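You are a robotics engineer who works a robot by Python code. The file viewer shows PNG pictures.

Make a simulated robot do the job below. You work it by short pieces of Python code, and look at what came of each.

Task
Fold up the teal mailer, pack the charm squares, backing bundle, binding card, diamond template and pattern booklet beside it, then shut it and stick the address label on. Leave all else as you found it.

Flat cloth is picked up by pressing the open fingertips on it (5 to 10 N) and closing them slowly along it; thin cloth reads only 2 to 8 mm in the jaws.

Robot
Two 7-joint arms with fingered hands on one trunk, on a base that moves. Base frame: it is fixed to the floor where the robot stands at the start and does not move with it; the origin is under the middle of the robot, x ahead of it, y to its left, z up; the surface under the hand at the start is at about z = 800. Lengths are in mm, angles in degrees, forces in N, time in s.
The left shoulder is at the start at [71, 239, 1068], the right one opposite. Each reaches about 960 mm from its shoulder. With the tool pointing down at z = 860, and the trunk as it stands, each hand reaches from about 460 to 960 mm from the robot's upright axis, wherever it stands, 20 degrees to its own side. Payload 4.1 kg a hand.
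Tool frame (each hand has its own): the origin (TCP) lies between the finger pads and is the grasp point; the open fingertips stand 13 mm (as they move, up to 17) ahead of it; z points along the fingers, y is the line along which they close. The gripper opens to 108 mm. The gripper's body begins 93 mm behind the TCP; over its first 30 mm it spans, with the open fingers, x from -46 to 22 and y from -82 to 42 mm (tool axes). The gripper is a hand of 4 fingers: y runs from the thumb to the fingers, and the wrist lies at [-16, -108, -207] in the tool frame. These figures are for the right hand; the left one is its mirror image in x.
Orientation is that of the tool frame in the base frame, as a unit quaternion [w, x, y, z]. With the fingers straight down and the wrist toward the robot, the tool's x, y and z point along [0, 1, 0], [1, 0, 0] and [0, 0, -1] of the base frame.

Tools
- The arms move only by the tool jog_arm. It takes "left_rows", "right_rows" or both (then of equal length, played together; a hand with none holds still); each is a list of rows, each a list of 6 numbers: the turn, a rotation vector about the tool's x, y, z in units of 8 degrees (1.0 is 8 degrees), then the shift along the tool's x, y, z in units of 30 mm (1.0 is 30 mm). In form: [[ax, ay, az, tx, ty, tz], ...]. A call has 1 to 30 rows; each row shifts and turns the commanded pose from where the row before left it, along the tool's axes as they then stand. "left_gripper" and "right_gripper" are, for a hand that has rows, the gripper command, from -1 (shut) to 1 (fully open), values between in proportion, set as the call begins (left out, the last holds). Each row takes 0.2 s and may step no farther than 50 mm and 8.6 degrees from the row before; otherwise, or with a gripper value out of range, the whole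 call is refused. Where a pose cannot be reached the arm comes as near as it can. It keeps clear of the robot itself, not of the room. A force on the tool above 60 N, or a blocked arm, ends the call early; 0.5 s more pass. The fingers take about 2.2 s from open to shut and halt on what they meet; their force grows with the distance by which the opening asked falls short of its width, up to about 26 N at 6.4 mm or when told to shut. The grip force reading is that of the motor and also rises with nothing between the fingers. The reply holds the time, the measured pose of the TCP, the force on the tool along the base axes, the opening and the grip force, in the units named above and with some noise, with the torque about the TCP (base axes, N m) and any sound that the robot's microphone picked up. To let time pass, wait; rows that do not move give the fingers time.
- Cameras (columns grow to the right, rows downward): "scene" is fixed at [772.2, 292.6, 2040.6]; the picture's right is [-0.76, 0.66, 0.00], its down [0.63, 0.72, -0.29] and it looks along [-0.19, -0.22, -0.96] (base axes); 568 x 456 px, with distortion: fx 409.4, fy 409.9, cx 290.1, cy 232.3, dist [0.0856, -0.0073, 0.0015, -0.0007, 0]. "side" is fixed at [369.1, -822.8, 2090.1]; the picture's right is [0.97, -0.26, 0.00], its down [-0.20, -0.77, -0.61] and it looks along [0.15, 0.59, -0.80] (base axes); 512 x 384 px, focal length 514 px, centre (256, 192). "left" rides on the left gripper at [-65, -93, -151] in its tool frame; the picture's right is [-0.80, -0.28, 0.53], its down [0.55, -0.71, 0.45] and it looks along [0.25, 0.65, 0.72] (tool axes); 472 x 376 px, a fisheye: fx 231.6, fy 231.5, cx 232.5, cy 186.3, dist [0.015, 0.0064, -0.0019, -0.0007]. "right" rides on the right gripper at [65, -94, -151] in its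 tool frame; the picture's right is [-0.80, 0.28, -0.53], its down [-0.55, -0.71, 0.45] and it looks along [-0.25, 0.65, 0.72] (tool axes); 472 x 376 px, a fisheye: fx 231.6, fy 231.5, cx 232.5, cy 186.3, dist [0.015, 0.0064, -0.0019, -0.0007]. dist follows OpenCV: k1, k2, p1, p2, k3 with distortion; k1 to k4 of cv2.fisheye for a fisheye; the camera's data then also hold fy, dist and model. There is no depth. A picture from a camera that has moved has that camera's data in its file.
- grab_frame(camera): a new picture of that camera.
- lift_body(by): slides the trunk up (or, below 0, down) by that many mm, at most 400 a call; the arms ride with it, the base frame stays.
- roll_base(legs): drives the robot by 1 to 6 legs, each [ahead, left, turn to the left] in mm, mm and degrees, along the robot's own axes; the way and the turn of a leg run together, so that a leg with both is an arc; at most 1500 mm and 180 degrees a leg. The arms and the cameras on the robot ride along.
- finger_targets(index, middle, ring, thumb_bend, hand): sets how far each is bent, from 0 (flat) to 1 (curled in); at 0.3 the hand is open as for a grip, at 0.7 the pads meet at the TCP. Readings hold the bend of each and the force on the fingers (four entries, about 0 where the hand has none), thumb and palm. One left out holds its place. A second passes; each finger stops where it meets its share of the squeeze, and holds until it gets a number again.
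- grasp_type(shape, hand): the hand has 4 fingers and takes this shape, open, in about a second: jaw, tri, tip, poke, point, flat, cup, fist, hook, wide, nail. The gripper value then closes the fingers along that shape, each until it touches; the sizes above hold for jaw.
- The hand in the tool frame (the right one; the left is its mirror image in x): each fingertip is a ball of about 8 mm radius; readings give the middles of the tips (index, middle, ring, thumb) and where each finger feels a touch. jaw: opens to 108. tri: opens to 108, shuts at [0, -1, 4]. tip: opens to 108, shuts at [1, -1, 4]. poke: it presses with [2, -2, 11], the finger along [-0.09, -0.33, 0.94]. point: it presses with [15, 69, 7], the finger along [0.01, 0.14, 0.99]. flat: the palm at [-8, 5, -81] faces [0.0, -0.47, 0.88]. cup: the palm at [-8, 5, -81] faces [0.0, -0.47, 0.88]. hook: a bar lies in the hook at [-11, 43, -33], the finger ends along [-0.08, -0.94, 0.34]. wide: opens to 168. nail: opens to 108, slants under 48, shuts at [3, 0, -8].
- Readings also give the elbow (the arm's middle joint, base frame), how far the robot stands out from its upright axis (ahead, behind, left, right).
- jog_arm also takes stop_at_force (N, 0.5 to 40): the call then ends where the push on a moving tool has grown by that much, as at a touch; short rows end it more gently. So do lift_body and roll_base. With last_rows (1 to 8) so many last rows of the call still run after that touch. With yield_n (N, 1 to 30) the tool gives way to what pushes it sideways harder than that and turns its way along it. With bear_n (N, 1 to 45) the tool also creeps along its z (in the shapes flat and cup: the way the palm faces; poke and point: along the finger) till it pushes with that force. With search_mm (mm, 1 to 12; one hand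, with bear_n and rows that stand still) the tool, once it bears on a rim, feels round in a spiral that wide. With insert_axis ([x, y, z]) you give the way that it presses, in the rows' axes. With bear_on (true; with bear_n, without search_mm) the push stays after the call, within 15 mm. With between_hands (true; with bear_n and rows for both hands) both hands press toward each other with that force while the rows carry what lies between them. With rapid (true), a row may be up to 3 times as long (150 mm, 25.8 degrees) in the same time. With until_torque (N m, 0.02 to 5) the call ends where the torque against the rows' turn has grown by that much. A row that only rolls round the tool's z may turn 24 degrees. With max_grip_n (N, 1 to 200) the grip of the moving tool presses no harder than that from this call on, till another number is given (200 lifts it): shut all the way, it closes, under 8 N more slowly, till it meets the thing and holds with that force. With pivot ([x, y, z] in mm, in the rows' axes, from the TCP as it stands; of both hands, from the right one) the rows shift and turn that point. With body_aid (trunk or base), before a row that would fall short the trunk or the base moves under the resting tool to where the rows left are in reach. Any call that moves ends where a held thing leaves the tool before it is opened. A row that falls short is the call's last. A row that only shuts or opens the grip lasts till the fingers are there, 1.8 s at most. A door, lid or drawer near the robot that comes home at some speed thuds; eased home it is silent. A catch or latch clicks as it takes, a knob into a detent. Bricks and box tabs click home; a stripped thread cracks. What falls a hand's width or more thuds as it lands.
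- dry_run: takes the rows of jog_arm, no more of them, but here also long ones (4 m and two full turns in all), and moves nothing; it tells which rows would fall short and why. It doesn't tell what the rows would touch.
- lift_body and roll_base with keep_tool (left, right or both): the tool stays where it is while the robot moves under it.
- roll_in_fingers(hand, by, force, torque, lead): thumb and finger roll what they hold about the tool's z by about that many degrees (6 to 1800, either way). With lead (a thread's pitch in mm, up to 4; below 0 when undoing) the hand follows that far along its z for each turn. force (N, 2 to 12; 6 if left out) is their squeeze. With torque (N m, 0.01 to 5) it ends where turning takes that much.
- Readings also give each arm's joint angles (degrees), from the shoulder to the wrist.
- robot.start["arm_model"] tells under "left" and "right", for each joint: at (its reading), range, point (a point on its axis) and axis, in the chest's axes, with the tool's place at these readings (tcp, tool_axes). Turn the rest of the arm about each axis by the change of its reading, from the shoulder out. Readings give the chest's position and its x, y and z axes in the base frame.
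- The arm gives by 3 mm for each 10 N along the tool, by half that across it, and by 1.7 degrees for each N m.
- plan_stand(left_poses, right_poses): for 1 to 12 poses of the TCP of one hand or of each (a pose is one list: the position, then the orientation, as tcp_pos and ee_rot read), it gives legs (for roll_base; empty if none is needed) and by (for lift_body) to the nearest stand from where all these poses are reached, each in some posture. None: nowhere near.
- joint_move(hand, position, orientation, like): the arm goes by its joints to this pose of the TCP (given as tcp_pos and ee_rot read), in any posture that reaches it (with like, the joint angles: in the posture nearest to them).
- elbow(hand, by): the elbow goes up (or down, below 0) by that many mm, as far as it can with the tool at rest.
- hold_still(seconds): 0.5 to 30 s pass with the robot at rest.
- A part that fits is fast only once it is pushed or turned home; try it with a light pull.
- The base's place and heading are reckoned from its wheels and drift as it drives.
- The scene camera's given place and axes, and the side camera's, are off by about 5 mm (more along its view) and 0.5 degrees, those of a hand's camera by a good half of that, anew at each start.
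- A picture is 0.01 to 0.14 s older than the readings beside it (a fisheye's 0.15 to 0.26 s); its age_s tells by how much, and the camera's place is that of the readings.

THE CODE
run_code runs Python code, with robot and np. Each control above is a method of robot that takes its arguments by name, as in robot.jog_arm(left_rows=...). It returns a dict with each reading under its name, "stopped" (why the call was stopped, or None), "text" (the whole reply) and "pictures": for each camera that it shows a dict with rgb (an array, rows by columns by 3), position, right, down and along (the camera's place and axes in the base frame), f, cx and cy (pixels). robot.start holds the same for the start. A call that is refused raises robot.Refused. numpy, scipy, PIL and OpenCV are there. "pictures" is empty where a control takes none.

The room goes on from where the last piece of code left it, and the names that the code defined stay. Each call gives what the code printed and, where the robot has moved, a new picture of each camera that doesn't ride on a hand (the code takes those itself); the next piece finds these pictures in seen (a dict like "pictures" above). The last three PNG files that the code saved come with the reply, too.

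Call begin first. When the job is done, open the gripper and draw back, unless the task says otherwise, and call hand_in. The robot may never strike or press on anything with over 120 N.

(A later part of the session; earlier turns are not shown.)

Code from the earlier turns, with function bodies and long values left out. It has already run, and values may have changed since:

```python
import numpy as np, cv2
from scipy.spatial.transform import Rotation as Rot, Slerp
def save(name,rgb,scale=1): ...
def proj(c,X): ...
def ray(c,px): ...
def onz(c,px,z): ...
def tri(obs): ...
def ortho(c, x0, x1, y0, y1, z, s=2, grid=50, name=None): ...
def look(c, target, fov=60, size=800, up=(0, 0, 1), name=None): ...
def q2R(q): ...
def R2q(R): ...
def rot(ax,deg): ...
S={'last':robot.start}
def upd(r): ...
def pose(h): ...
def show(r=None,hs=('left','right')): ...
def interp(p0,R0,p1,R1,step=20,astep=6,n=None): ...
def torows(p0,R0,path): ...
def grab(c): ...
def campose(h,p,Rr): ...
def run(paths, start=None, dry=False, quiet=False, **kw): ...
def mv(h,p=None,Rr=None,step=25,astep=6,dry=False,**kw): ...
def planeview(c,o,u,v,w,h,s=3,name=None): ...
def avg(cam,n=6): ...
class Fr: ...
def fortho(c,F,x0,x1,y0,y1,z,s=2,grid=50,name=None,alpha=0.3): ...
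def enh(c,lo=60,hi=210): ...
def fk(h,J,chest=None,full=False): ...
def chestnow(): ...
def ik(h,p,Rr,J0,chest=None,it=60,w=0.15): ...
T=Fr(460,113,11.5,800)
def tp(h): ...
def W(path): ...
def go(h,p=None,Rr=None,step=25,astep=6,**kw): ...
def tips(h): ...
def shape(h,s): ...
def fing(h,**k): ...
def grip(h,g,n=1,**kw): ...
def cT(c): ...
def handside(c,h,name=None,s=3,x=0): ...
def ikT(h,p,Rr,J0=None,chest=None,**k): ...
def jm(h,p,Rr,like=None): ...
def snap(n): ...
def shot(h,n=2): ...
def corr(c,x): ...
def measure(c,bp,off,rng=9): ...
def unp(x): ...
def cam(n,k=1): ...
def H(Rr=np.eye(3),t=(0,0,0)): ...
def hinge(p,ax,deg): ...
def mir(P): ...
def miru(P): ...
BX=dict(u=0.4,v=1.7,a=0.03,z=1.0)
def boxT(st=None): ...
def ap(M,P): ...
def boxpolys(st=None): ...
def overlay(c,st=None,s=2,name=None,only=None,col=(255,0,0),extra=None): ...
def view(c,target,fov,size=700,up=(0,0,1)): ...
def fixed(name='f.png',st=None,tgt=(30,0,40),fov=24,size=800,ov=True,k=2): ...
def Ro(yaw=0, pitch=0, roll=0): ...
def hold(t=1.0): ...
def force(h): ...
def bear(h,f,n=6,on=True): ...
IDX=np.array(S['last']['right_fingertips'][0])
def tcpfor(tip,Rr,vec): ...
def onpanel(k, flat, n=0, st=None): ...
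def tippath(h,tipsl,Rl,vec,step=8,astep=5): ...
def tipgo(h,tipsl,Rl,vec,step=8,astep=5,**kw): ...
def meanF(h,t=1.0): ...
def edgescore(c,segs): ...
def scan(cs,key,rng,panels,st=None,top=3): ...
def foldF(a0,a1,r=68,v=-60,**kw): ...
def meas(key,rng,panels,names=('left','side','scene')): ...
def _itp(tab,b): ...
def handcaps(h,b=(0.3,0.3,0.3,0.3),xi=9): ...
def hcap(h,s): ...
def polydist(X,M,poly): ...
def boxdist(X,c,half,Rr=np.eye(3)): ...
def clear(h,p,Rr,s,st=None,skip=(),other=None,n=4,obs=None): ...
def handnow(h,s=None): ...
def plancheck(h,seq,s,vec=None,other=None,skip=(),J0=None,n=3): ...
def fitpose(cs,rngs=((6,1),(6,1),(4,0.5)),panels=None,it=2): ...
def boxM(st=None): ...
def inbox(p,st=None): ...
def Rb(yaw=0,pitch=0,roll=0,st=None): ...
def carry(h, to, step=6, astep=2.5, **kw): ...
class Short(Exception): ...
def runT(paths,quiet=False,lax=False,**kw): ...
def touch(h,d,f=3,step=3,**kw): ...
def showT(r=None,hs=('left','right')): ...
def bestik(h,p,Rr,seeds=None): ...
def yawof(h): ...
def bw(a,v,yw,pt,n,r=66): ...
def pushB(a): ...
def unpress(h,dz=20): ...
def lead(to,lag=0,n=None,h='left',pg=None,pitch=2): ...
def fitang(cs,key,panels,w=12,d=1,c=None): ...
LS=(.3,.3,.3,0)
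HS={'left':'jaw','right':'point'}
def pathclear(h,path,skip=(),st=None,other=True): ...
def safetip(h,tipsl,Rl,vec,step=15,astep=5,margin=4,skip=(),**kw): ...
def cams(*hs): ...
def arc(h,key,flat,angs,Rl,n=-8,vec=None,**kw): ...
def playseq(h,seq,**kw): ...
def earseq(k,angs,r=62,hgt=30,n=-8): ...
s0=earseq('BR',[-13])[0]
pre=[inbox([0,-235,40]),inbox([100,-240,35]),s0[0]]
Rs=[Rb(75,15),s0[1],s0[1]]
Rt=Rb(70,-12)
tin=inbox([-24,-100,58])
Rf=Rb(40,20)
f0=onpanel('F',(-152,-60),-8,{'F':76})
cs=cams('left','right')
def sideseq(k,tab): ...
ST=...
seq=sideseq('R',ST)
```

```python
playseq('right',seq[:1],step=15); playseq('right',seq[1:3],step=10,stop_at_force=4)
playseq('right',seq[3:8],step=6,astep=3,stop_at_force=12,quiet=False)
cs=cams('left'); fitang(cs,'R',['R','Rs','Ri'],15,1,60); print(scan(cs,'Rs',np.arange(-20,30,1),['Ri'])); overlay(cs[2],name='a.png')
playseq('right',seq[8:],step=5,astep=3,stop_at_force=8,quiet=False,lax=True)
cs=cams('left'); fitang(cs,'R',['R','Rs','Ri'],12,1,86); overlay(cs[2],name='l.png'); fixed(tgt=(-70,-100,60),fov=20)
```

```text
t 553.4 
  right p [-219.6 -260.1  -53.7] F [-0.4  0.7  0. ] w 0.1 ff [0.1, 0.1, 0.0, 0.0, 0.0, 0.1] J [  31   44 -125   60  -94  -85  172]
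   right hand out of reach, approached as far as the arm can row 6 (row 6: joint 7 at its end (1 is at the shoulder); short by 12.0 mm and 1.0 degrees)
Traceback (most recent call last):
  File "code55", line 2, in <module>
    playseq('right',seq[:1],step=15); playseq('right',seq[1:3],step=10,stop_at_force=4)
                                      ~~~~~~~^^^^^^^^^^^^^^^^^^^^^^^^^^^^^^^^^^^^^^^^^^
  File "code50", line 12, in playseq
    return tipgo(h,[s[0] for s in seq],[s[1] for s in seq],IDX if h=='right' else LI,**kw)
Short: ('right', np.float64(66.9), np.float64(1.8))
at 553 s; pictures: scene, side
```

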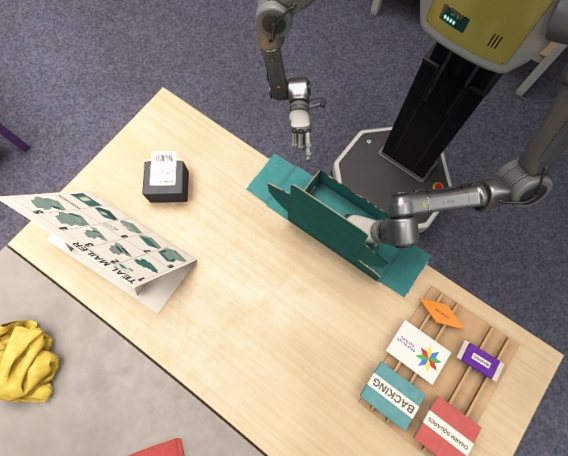

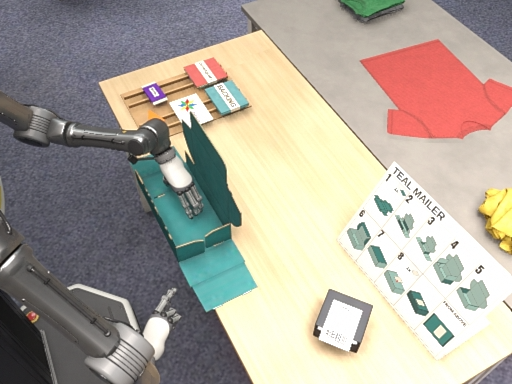

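```python
p0,R0=tp('right')
go('right',p0+[-10,0,100],Rb(35,40),step=15,lax=True)
go('right',[-230,-400,200],Rb(45,35),step=20,lax=True)
pp=np.array([-230,-400,200.]); Rr_=Rb(40,45)
for m,J in bestik('right',pp,Rr_): print(round(m),J.round())
```

```text
t 555.2 
  right p [-231.2 -260.3   46. ] F [-0.4  0.2  0.9] w 0.1 ff [0.0, 0.0, 0.0, 0.1, 0.0, 0.0] J [  39   64 -122   94  -94  -68  158]
t 557.3 
  right p [-228.7 -350.7  142.5] F [ 1.  -0.   0.2] w 0.1 ff [0.0, 0.0, 0.0, 0.0, 0.1, 0.0] J [  65   76 -148  100 -103  -69  172]
   right hand out of reach, approached as far as the arm can row 8 (row 8: joint 3, 7 at its end (1 is at the shoulder); short by 16.0 mm and 1.0 degrees)
30 [-36.  57.  -6. 106. -14.  39.  52.]
30 [-36.  69. -15. 111.  10.  35.  31.]
30 [-36.  66. -14. 110.   5.  36.  36.]
24 [-10.  94. -58. 120.  55.  49.  -7.]
23 [-27.  25.  33. 121. 109. -67. -67.]
at 557 s; pictures: scene, side
```

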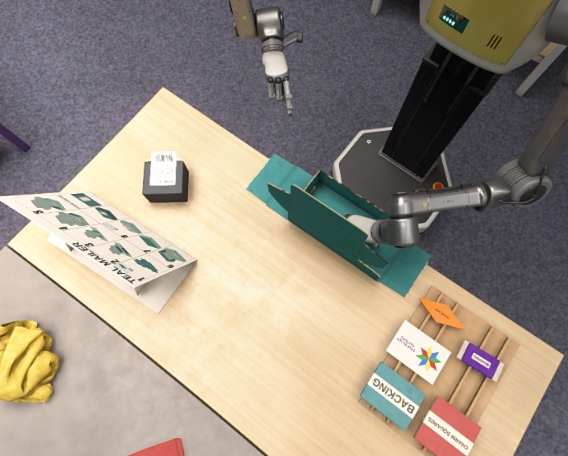

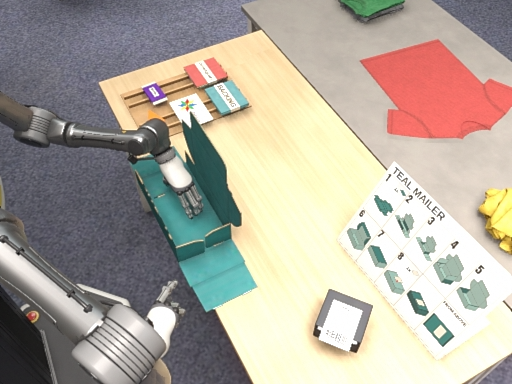

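```python
def jcheck(h,J1,n=20):
    J0=np.array(S['last'][h+'_joint angles']); path=[]
    for f in np.linspace(0,1,n):
        p,Rr=fk(h,J0+(np.array(J1)-J0)*f); path.append((T.l(p),T.R.T@Rr))
    P_=np.array([p for p,_ in path]); print('tcp range',P_.min(0).round(),P_.max(0).round()); return pathclear(h,path)
pp=np.array([-230,-390,170.]); Rr_=Rb(40,45)
J1=ikT('right',pp,Rr_,[-10,70,-50,110,30,40,10],w=0.0)[0]; print(J1.round(),jcheck('right',J1))
```

```text
tcp range [-307. -391.   -8.] [-208. -333.  170.]
[-25.  80. -37. 114.  39.  40.   4.] (43, 'idx3', 'Ri', 5, 20)
at 557 s; pictures: none, as the robot has not moved
```

```python
jm('right',pp,Rr_,J1)
r=tipgo('right',[s[0] for s in seq],[s[1] for s in seq],IDX,step=40,astep=15,dry=True)
safetip('right',seq[0][0],seq[0][1],IDX,step=20,quiet=False)
playseq('right',seq[1:3],step=10,stop_at_force=4,quiet=False)
```

```text
t 561.2 
  right p [-229.6 -390.8  170.2] F [-0.7 -0.2  0.8] w 0.1 ff [0.0, 0.1, 0.0, 0.0, 0.1, 0.1] J [-26  79 -36 114  37  40   6]
every row is in reach
right fingertips at the last pose, as now bent (base frame): [[406.0, -61.0, 868.0], [424.0, -159.0, 883.0], [440.0, -166.0, 888.0], [406.0, -105.0, 876.0]]
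clear (55, 'idx3', 'R', 21, 22)
t 563.9 
  right p [-228.8 -262.2   -8.2] F [-1.2 -0.4  0.2] w 0.1 ff [0.0, 0.0, 0.1, 0.1, 0.0, 0.0] J [-16  48 -48  96  32  32  -8]
t 569.5 
  right p [-159.9 -256.5  -74.5] F [ 0.1 -0.4  0. ] w 0.1 ff [0.0, 0.1, 0.0, 0.0, 0.0, 0.0] J [  0  37 -58  66  32  52   0]
at 570 s; pictures: scene, side
```

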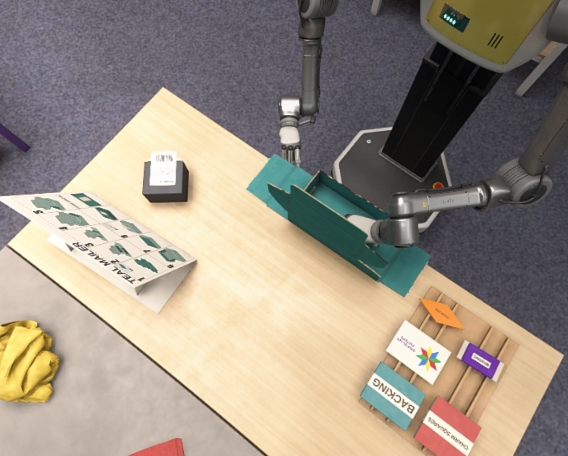

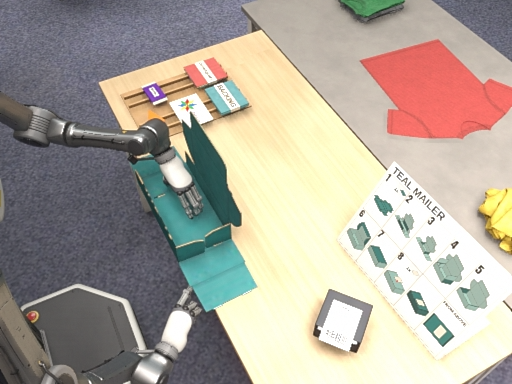

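```python
playseq('right',seq[3:8],step=6,astep=3,stop_at_force=12,quiet=False)
cs=cams('left'); fitang(cs,'R',['R','Rs','Ri'],15,1,60); print(scan(cs,'Rs',np.arange(-20,30,1),['Ri'])); overlay(cs[2],name='a.png')
playseq('right',seq[8:],step=5,astep=3,stop_at_force=8,quiet=False,lax=True)
cs=cams('left'); fitang(cs,'R',['R','Rs','Ri'],12,1,86); overlay(cs[2],name='l.png'); fixed(tgt=(-70,-100,60),fov=20)
```

```text
t 574.0 
  right p [-120.6 -245.     8.7] F [-0.2 -0.6 -1.9] w 0.1 ff [2.1, 0.1, 0.0, 0.1, 0.0, 0.0] J [ 18  54 -74  77  17  45  21]
   right_touch [[19.5, 75.2, 5.2], None, None, None]
R [(61.0, 1745), (66.0, 1049), (49.0, 14)]
[(0.0, 677), (5.0, 594), (24.0, 129)]
t 576.5 
  right p [ -86.3 -222.    38.6] F [-0.1 -2.9  0.6] w 0.1 ff [3.0, 0.0, 0.0, 0.0, 0.0, 0.0] J [ 34  58 -87  80  10  37  34]
   right_touch [[18.7, 73.6, 5.3], None, None, None]
R [(92.0, 368), (81.0, 296)]
at 577 s; pictures: scene, side, a.png, l.png, f.png
```

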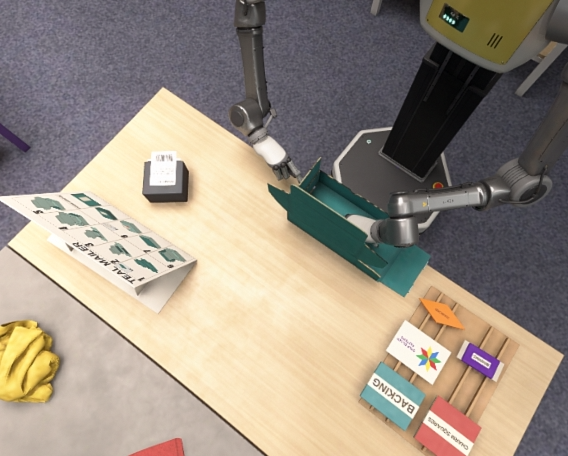

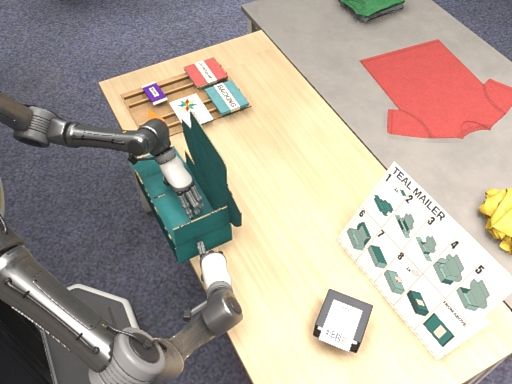

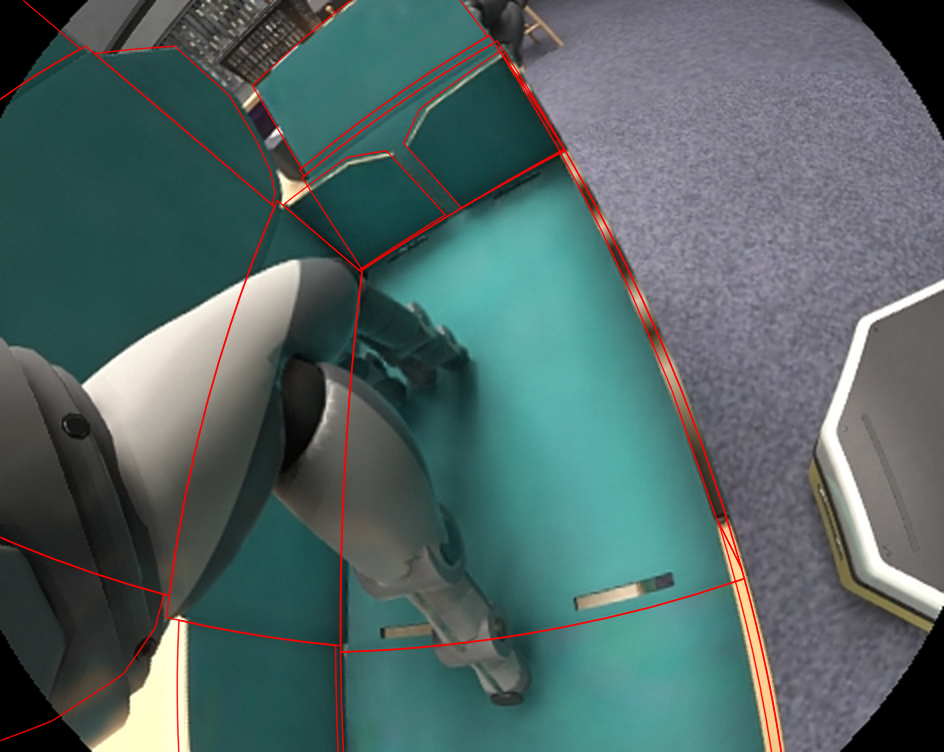

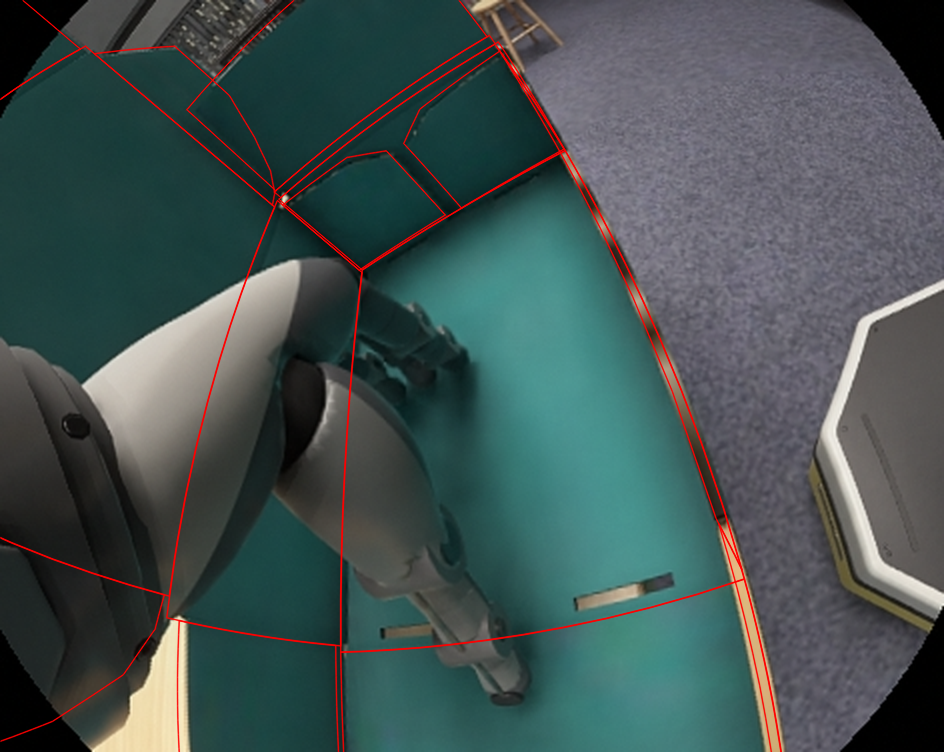

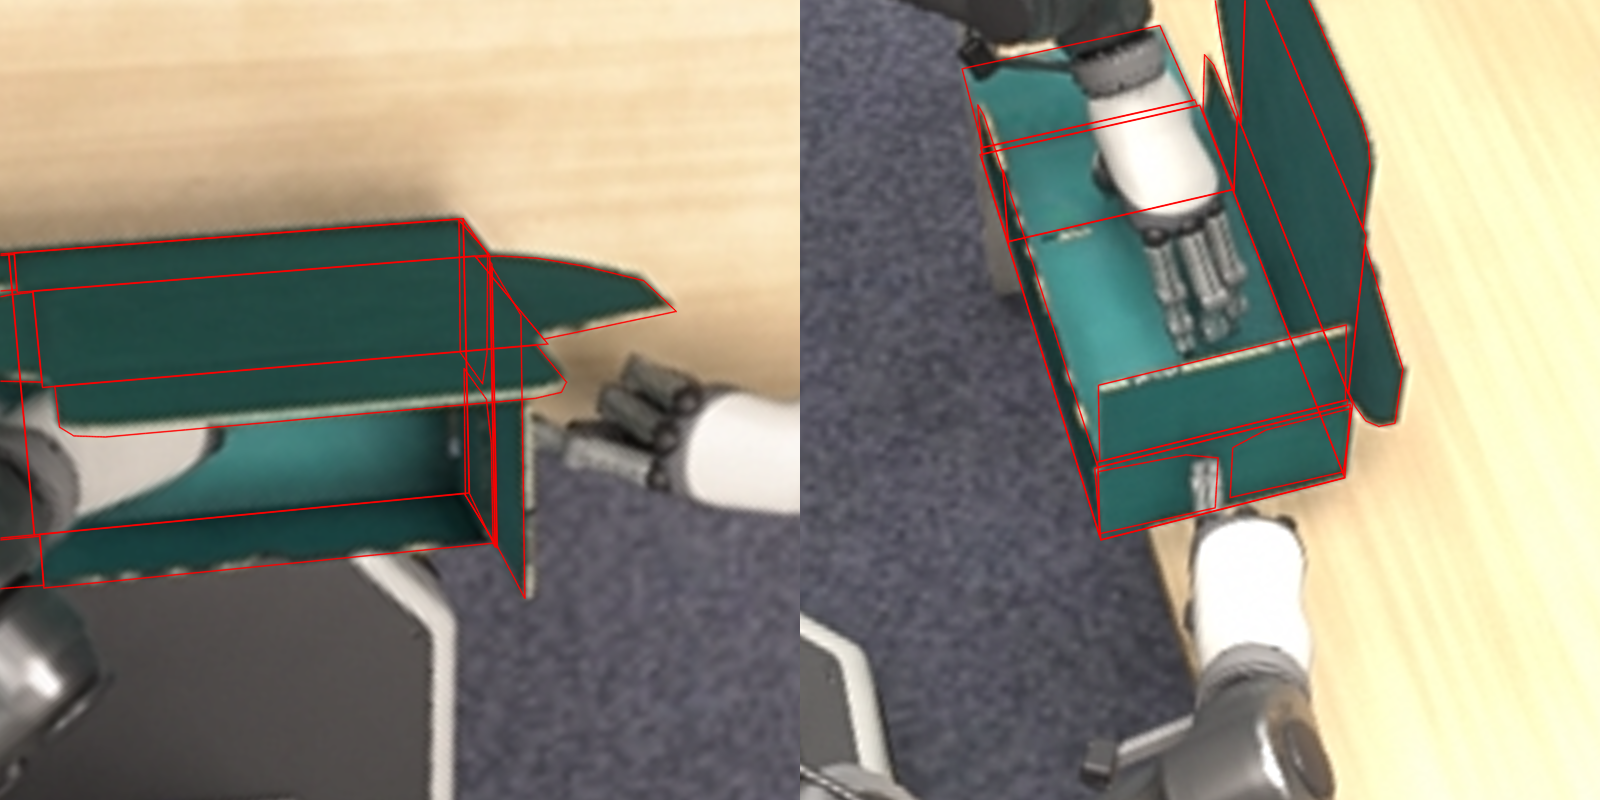

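```python
BX['R']=90
def rollseq(k,angs,r=56,n=-8,u=-20):
    sg=1 if k=='L' else -1; out=[]
    for a in angs:
        st={k:90,k+'s':a/2,k+'i':a/2}
        out.append((onpanel(k+'i',(u,sg*(218+r)),n,st),Rb(-sg*75,np.interp(a,[0,45,90,135],[30,22,5,-15])),st))
    return out
seq=rollseq('R',[0,30,60,90,110,125,140]); plancheck('right',seq,'point',IDX,other=handnow('left',LS),skip=[('idx3','Ri')])
t0=tips('right')[0]
tipgo('right',[t0+[0,-4,3],seq[0][0]+[0,-7,0]],seq[0][1],IDX,step=6,quiet=True,stop_at_force=8)
playseq('right',rollseq('R',np.arange(0,46,7.5)),step=6,astep=3,stop_at_force=10,quiet=False)
cs=cams('left'); overlay(cs[2],{'Rs':22,'Ri':22},name='a.png')
playseq('right',rollseq('R',np.arange(52.5,91,7.5)),step=6,astep=3,stop_at_force=10,quiet=False)
BX['Rs']=BX['Ri']=45
cs=cams('left'); overlay(cs[2],name='l.png'); fixed(tgt=(-70,-100,60),fov=16,k=3)
```

```text
[ -87 -158  148] [(6, 'idx2', 'Ri'), (48, 'idx3', 'Rs'), (54, 'idx3', 'R')] [ 33  64 -78  88  -6  36  50] 0.0 56
[ -88 -127  144] [(9, 'idx2', 'Ri'), (47, 'idx3', 'Rs'), (53, 'idx3', 'R')] [ 35  62 -77  91 -19  29  63] 0.0 53
[ -88 -103  126] [(10, 'idx2', 'Ri'), (34, 'th2', 'Rs'), (38, 'th2', 'R')] [ 42  61 -84  93 -31  22  79] 0.0 51
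[-89 -90  98] [(10, 'idx2', 'Ri'), (16, 'th2', 'Rs'), (20, 'th2', 'R')] [  57   58 -100   93  -43   16   99] 0.0 47
[-89 -90  78] [(5, 'th2', 'Ri'), (5, 'th2', 'Rs'), (9, 'th2', 'R')] [  70   53 -116   92  -48   12  113] 0.0 31
[-89 -94  63] [(-3, 'th2', 'Ri'), (-3, 'th2', 'Rs'), (1, 'th2', 'R')] [  79   47 -128   91  -46   10  119] 0.0 19
[ -88 -102   50] [(-10, 'th3', 'Ri'), (-10, 'th3', 'Rs'), (-9, 'th2', 'R')] [  83   43 -135   91  -42    8  119] 0.0 12
t 583.1 
  right p [ -87.  -180.3  112.3] F [-0.4 -2.3  0.5] w 0.0 ff [1.8, 0.0, 0.0, 0.0, 0.0, 0.0] J [ 46  64 -94  98   2  21  47]
   right_touch [[21.6, 77.8, 3.8], None, None, None]
t 586.0 
  right p [ -89.9 -157.5   91.7] F [-0.3 -1.7  2.5] w 0.0 ff [1.9, 0.0, 0.1, 0.0, 0.1, 0.0] J [  66   58 -116  102   -1    5   61]
   right_touch [[14.4, 67.7, 6.1], None, None, None]
at 586 s; pictures: scene, side, a.png, l.png, f.png
```

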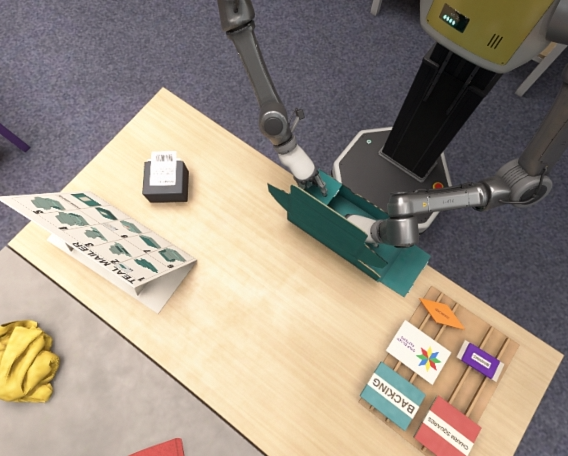

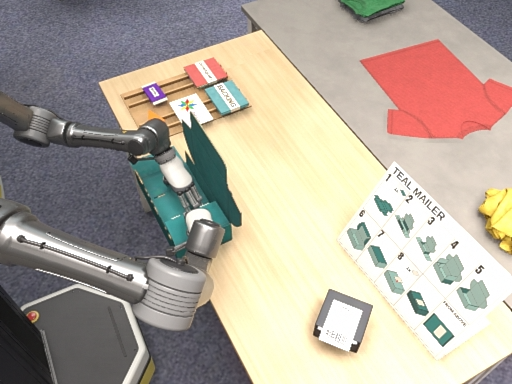

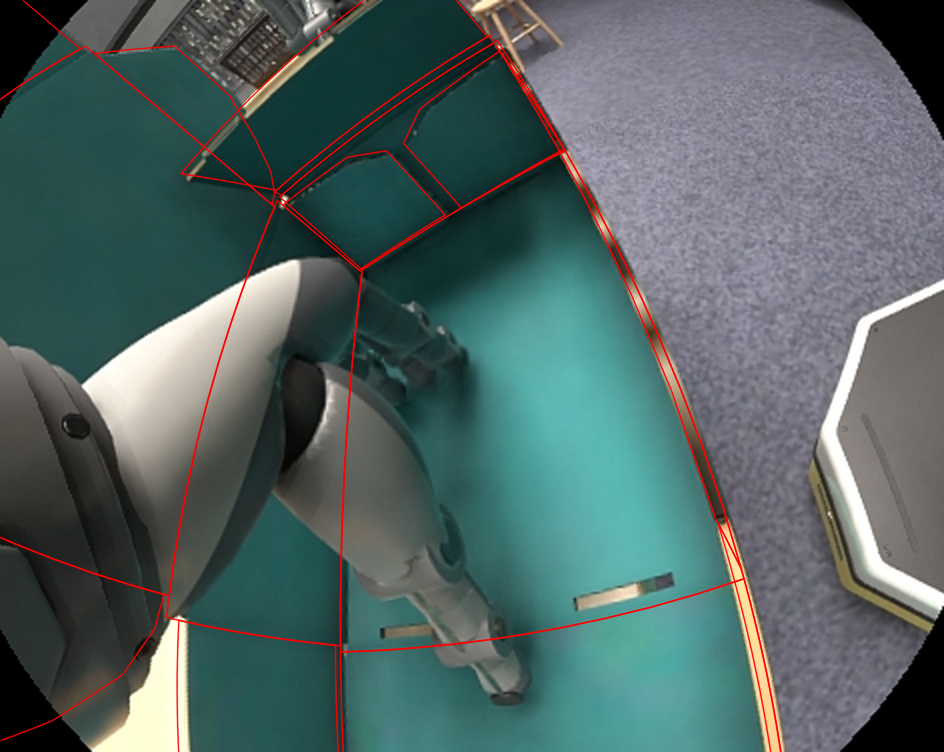

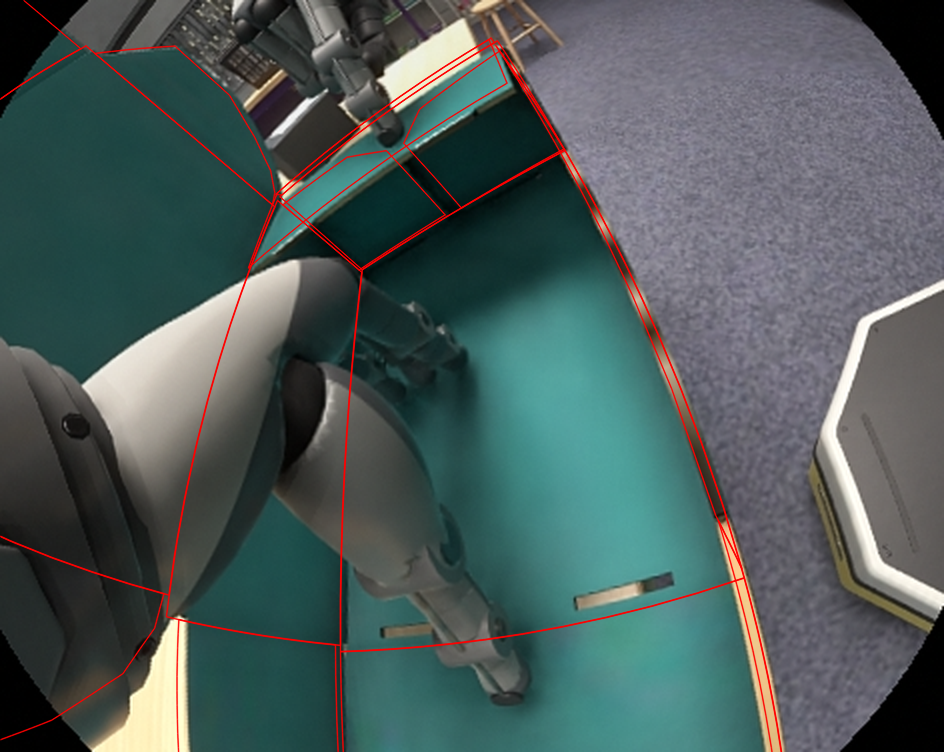

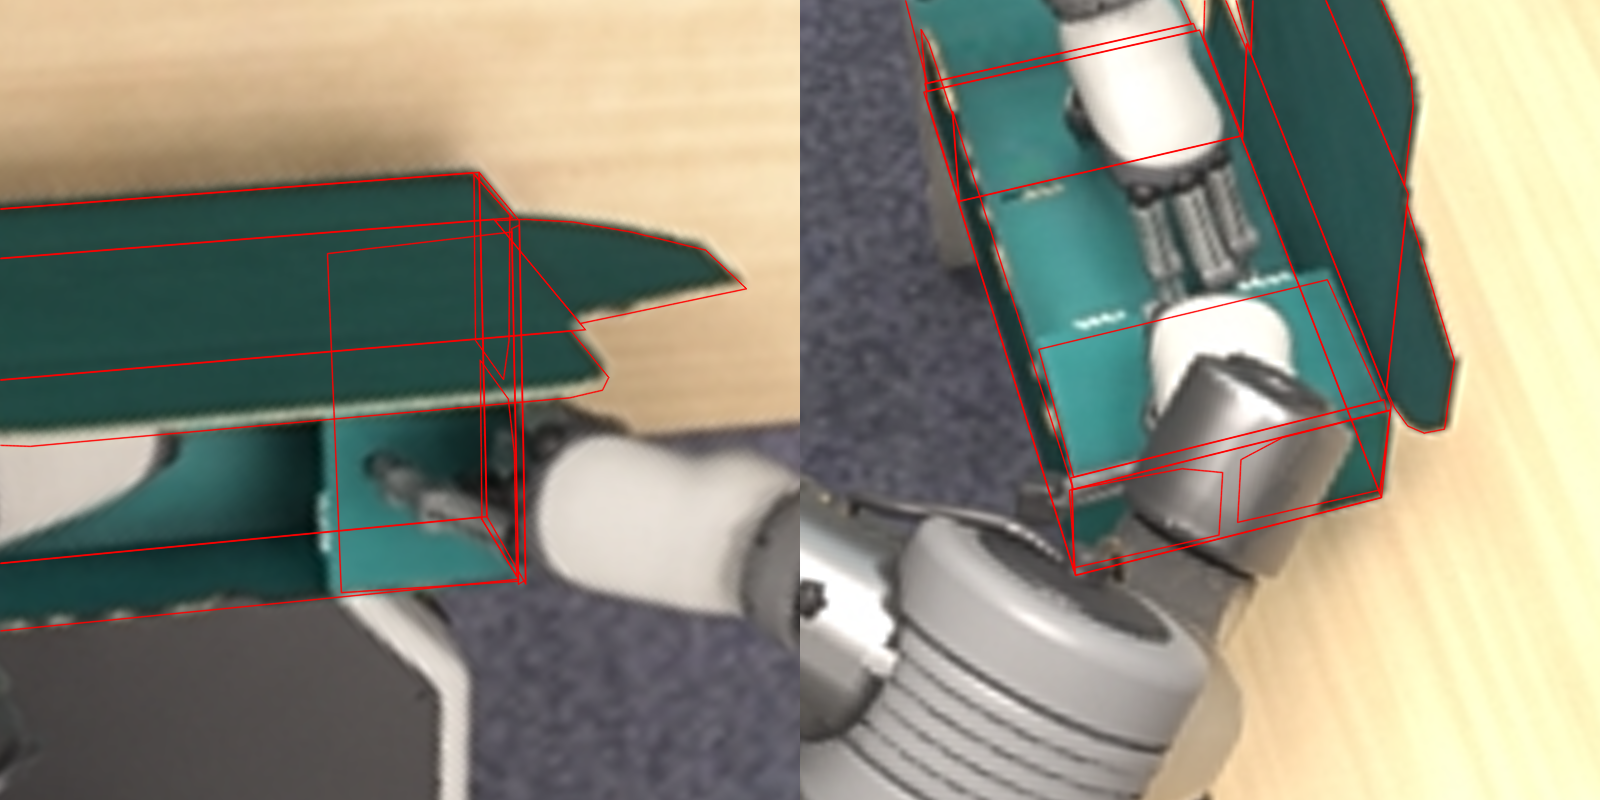

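```python
def fpt(k,a,r=54,u=-15,n=8):
    sg=1 if k=='L' else -1; d=np.array([np.sin(np.radians(a)),np.cos(np.radians(a))]); m=np.array([-d[1],d[0]])
    q=np.array([-121.5,86])+r*d+n*m; return inbox([u,-sg*q[0],q[1]])
BX['Rs']=85;BX['Ri']=15
Rq=Rb(82,-16)
print(clear('right',tcpfor(fpt('R',100,50),Rq,IDX),Rq,'point',other=handnow('left',LS),skip=[('idx3','Ri')]))
for b in (0.9,0.8,0.7,0.5,0.3): print(b,clear('right',tcpfor(fpt('R',100,50),Rq,IDX),Rq,(0.3,b,b,b),other=handnow('left',LS),skip=[('idx3','Ri')]))
tipgo('right',[fpt('R',100,50)],Rq,IDX,step=3,astep=2.5,stop_at_force=10)
cs=cams('left'); overlay(cs[2],name='a.png');
```

```text
[(10, 'idx2', 'Ri'), (26, 'th2', 'Rs'), (28, 'th2', 'R'), (37, 'th2', 'FR')]
0.9 [(7, 'idx2', 'Ri'), (17, 'th3', 'Rs'), (20, 'th3', 'R'), (29, 'th3', 'FR')]
0.8 [(7, 'idx2', 'Ri'), (7, 'th3', 'R'), (7, 'th3', 'Rs'), (19, 'th3', 'FR')]
0.7 [(3, 'mid3', 'R'), (3, 'mid3', 'Rs'), (4, 'mid3', 'Ri'), (16, 'ring3', 'BR')]
0.5 [(-4, 'mid3', 'Ri'), (6, 'mid3', 'Rs'), (12, 'ring3', 'R'), (13, 'ring3', 'BR')]
0.3 [(-6, 'mid3', 'Ri'), (30, 'ring3', 'Rs'), (33, 'ring3', 'BR'), (36, 'ring3', 'R')]
t 588.3 
  right p [ -76.4 -157.7  103.1] F [-0.1  0.   1. ] w 104.0 ff [1.7, 0.0, 0.0, 0.0, 0.0, 0.0] J [  92   40 -144  101    6    2   72]
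   right_touch [[11.5, 71.1, 6.1], None, None, None]
at 588 s; pictures: scene, side, a.png
```

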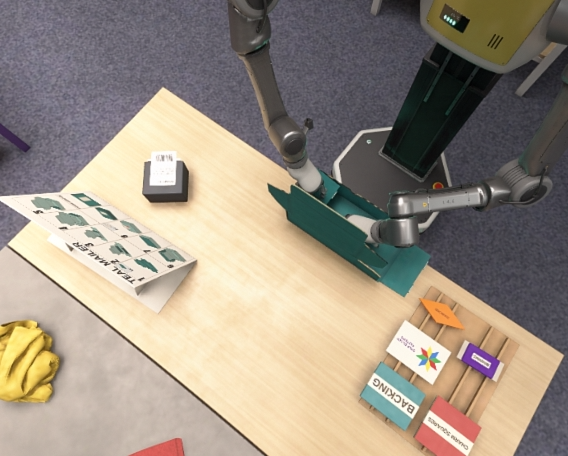

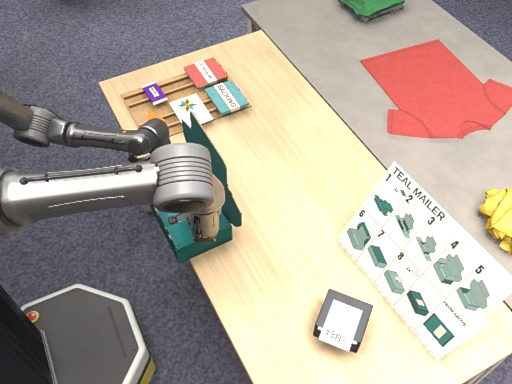

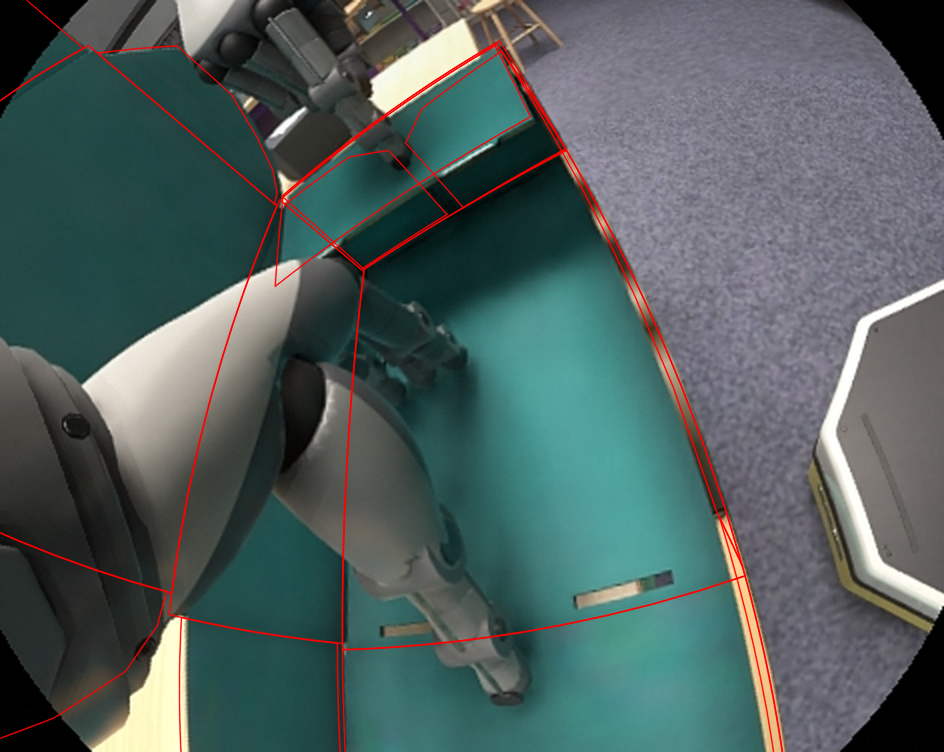

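```python
r=upd(robot.elbow(hand='right',by=-90)); showT(r,('right',))
p0,R0=tp('right'); go('right',p0+[0,2,3],R0,quiet=True)
r=shape('right','jaw'); r=hold(1.0); showT(r,('right',)); print(r['right_fingertips'],r['right_bend']); HS['right']='jaw'
def tobox(X): return (np.asarray(X)-inbox([0,0,0]))@rot('z',BX['a'])
print(tobox(tips('right')).round(1))
cs=cams('left','right'); overlay(cs[2],name='a.png'); overlay(cs[3],name='r.png');
```

```text
t 590.2 
  right p [ -77.5 -159.4  103.5] F [-0.2  0.2  0.9] w 0.0 ff [1.3, 0.0, 0.0, 0.1, 0.1, 0.0] J [  73   49 -108   88  -76   31  137]
   right_touch [[15.1, 69.2, 6.6], None, None, None]
t 593.3 
  right p [ -77.6 -156.7  105.6] F [-0.1 -0.2  1.3] w 103.2 ff [0.1, 1.6, 0.1, 0.0, 0.0, 0.0] J [  73   50 -108   88  -76   31  138]
   right_touch [None, [-13.9, 66.6, 11.9], None, None]
[[7.9, 62.7, 3.9], [-10.2, 64.5, 3.8], [-28.3, 62.3, 1.0], [-6.4, -60.9, 2.9]] [0.3, 0.29, 0.3, 0.33]
[[ -10.3  -75.2   84.5]
 [   7.9  -76.    84.2]
 [  25.6  -79.9   87.6]
 [ -12.9 -194.5  119.6]]
at 593 s; pictures: scene, side, a.png, r.png
```

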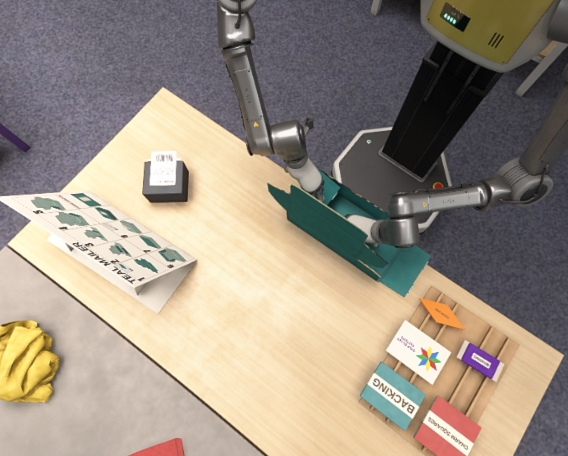

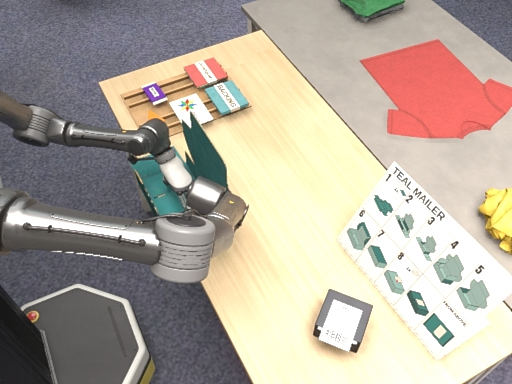

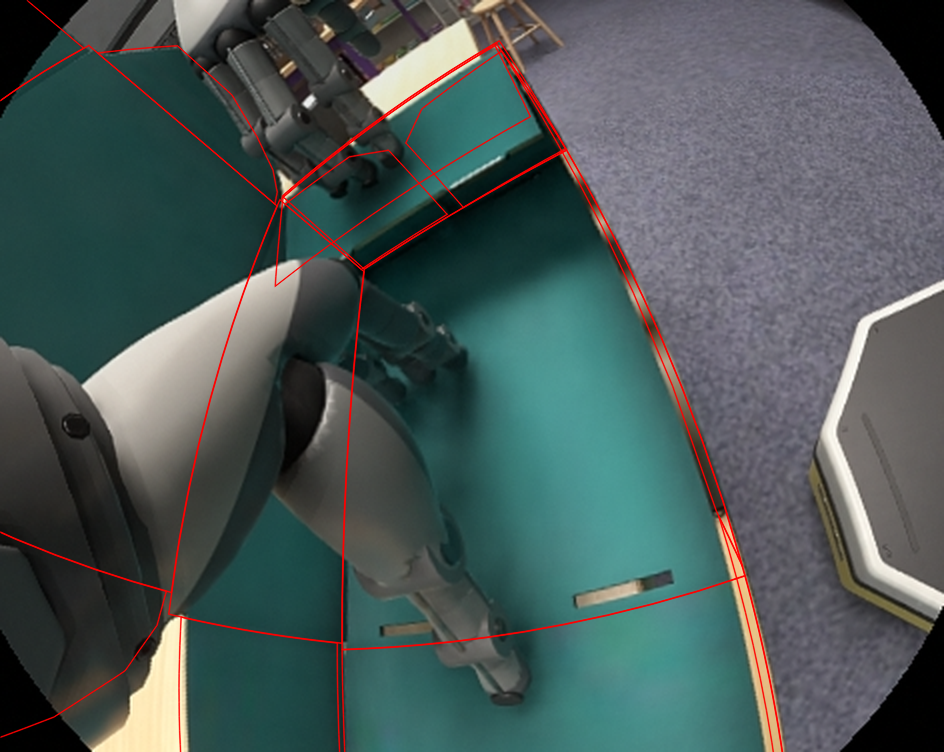

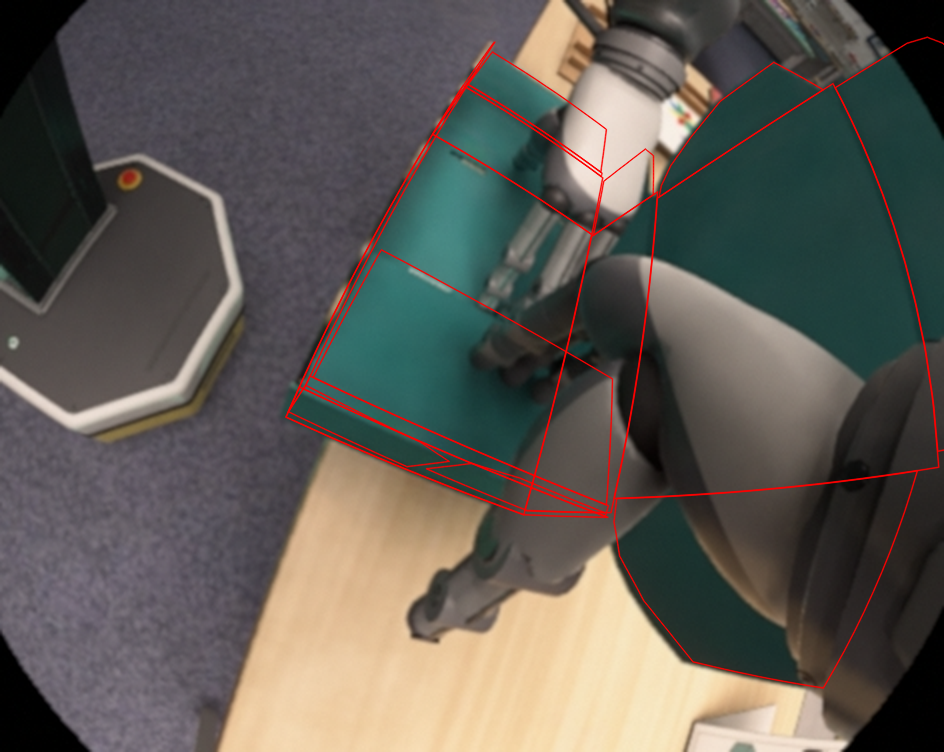

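```python
def pinchpose(k,Fq,w,pitch,u=-5,yaw=86):
    # Fq: (inward coordinate, z) of the fingertips' middles, for the right wall; mirrored for the left
    sg=1 if k=='L' else -1; Rr=Rb(-sg*yaw,pitch); tip=inbox([u,-sg*Fq[0],Fq[1]])
    return tip-Rr@np.array([0,w/2+8,4.0]),Rr
def fq(a,r=52,n=9.5):
    d=np.array([np.sin(np.radians(a)),np.cos(np.radians(a))]); return np.array([-121.5,86])+r*d+n*np.array([-d[1],d[0]])
def pstep(k,Fq,w,pitch,n=3,**kw):
    h='left' if k=='L' else 'right'; p,Rr=pinchpose(k,Fq,w,pitch); p0,R0=tp(h)
    n=max(n,int(np.degrees(Rot.from_matrix(R0.T@Rr).magnitude())/5)+1)
    r=runT({h:interp(p0,R0,p,Rr,n=n)+[(p,Rr)]},quiet=True,lax=True,**{h+'_gripper':float(np.clip(w/54-1,-1,1))},**kw)
    tb=tobox(tips(h))
    print('w',r[h+'_gripper_width'],'F',(force(h)@rot('z',BX['a'])).round(1),'ff',r[h+'_finger forces'],'mid',tb[1].round(1),'th',tb[3].round(1),'J',np.round(r[h+'_joint angles']).astype(int),[ (k_,r[k_]) for k_ in r if k_ not in robot.start and ('sound' in k_ or 'heard' in k_ or 'reach' in k_)],r['stopped'])
    return r
RM=np.array([0,62,4.])
Fq=fq(106,50); p,Rr=pinchpose('R',Fq,108,22)
print(clear('right',p,Rr,'jaw',other=handnow('left',LS),skip=[('idx3','Ri'),('mid3','Ri'),('ring3','Ri')]))
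tipgo('right',[p+Rr@RM],Rr,RM,step=3,astep=3,stop_at_force=10)
for w in (94,80,68): pstep('R',Fq,w,22)
cs=cams('left','right'); overlay(cs[2],name='a.png'); overlay(cs[3],name='r.png');
```

```text
[(2, 'idx2', 'Ri'), (24, 'idx1', 'Rs'), (28, 'idx1', 'R'), (29, 'th3', 'table')]
t 596.7 
  right p [ -74.7 -152.9   63.4] F [-0.6 -0.7  0.5] w 103.4 ff [0.2, 1.3, 0.1, 0.1, 0.0, 0.0] J [ 34  49 -70  74 -38  44  70]
   right_touch [None, [-9.2, 58.3, 9.9], None, None]
w 101.2 F [0.6 0.4 1.5] ff [1.3, 0.1, 0.0, 0.1, 0.1, 0.0] mid [  4.9 -67.4  80.7] th [  -5.3 -165.4   41.4] J [ 34  48 -70  73 -38  44  70] [] None
w 95.1 F [ 0.1 -0.4  0.5] ff [1.1, 0.0, 0.0, 0.0, 0.0, 0.0] mid [  4.3 -62.9  81.4] th [  -7.2 -157.    44.7] J [ 34  48 -70  74 -38  43  72] [] None
w 82.7 F [-0.2  0.6  1.1] ff [1.1, 0.0, 0.1, 0.0, 0.0, 0.0] mid [  5.9 -64.   83.7] th [  -6.5 -149.8   50.5] J [ 35  48 -70  76 -39  42  73] [] None
at 601 s; pictures: scene, side, a.png, r.png
```

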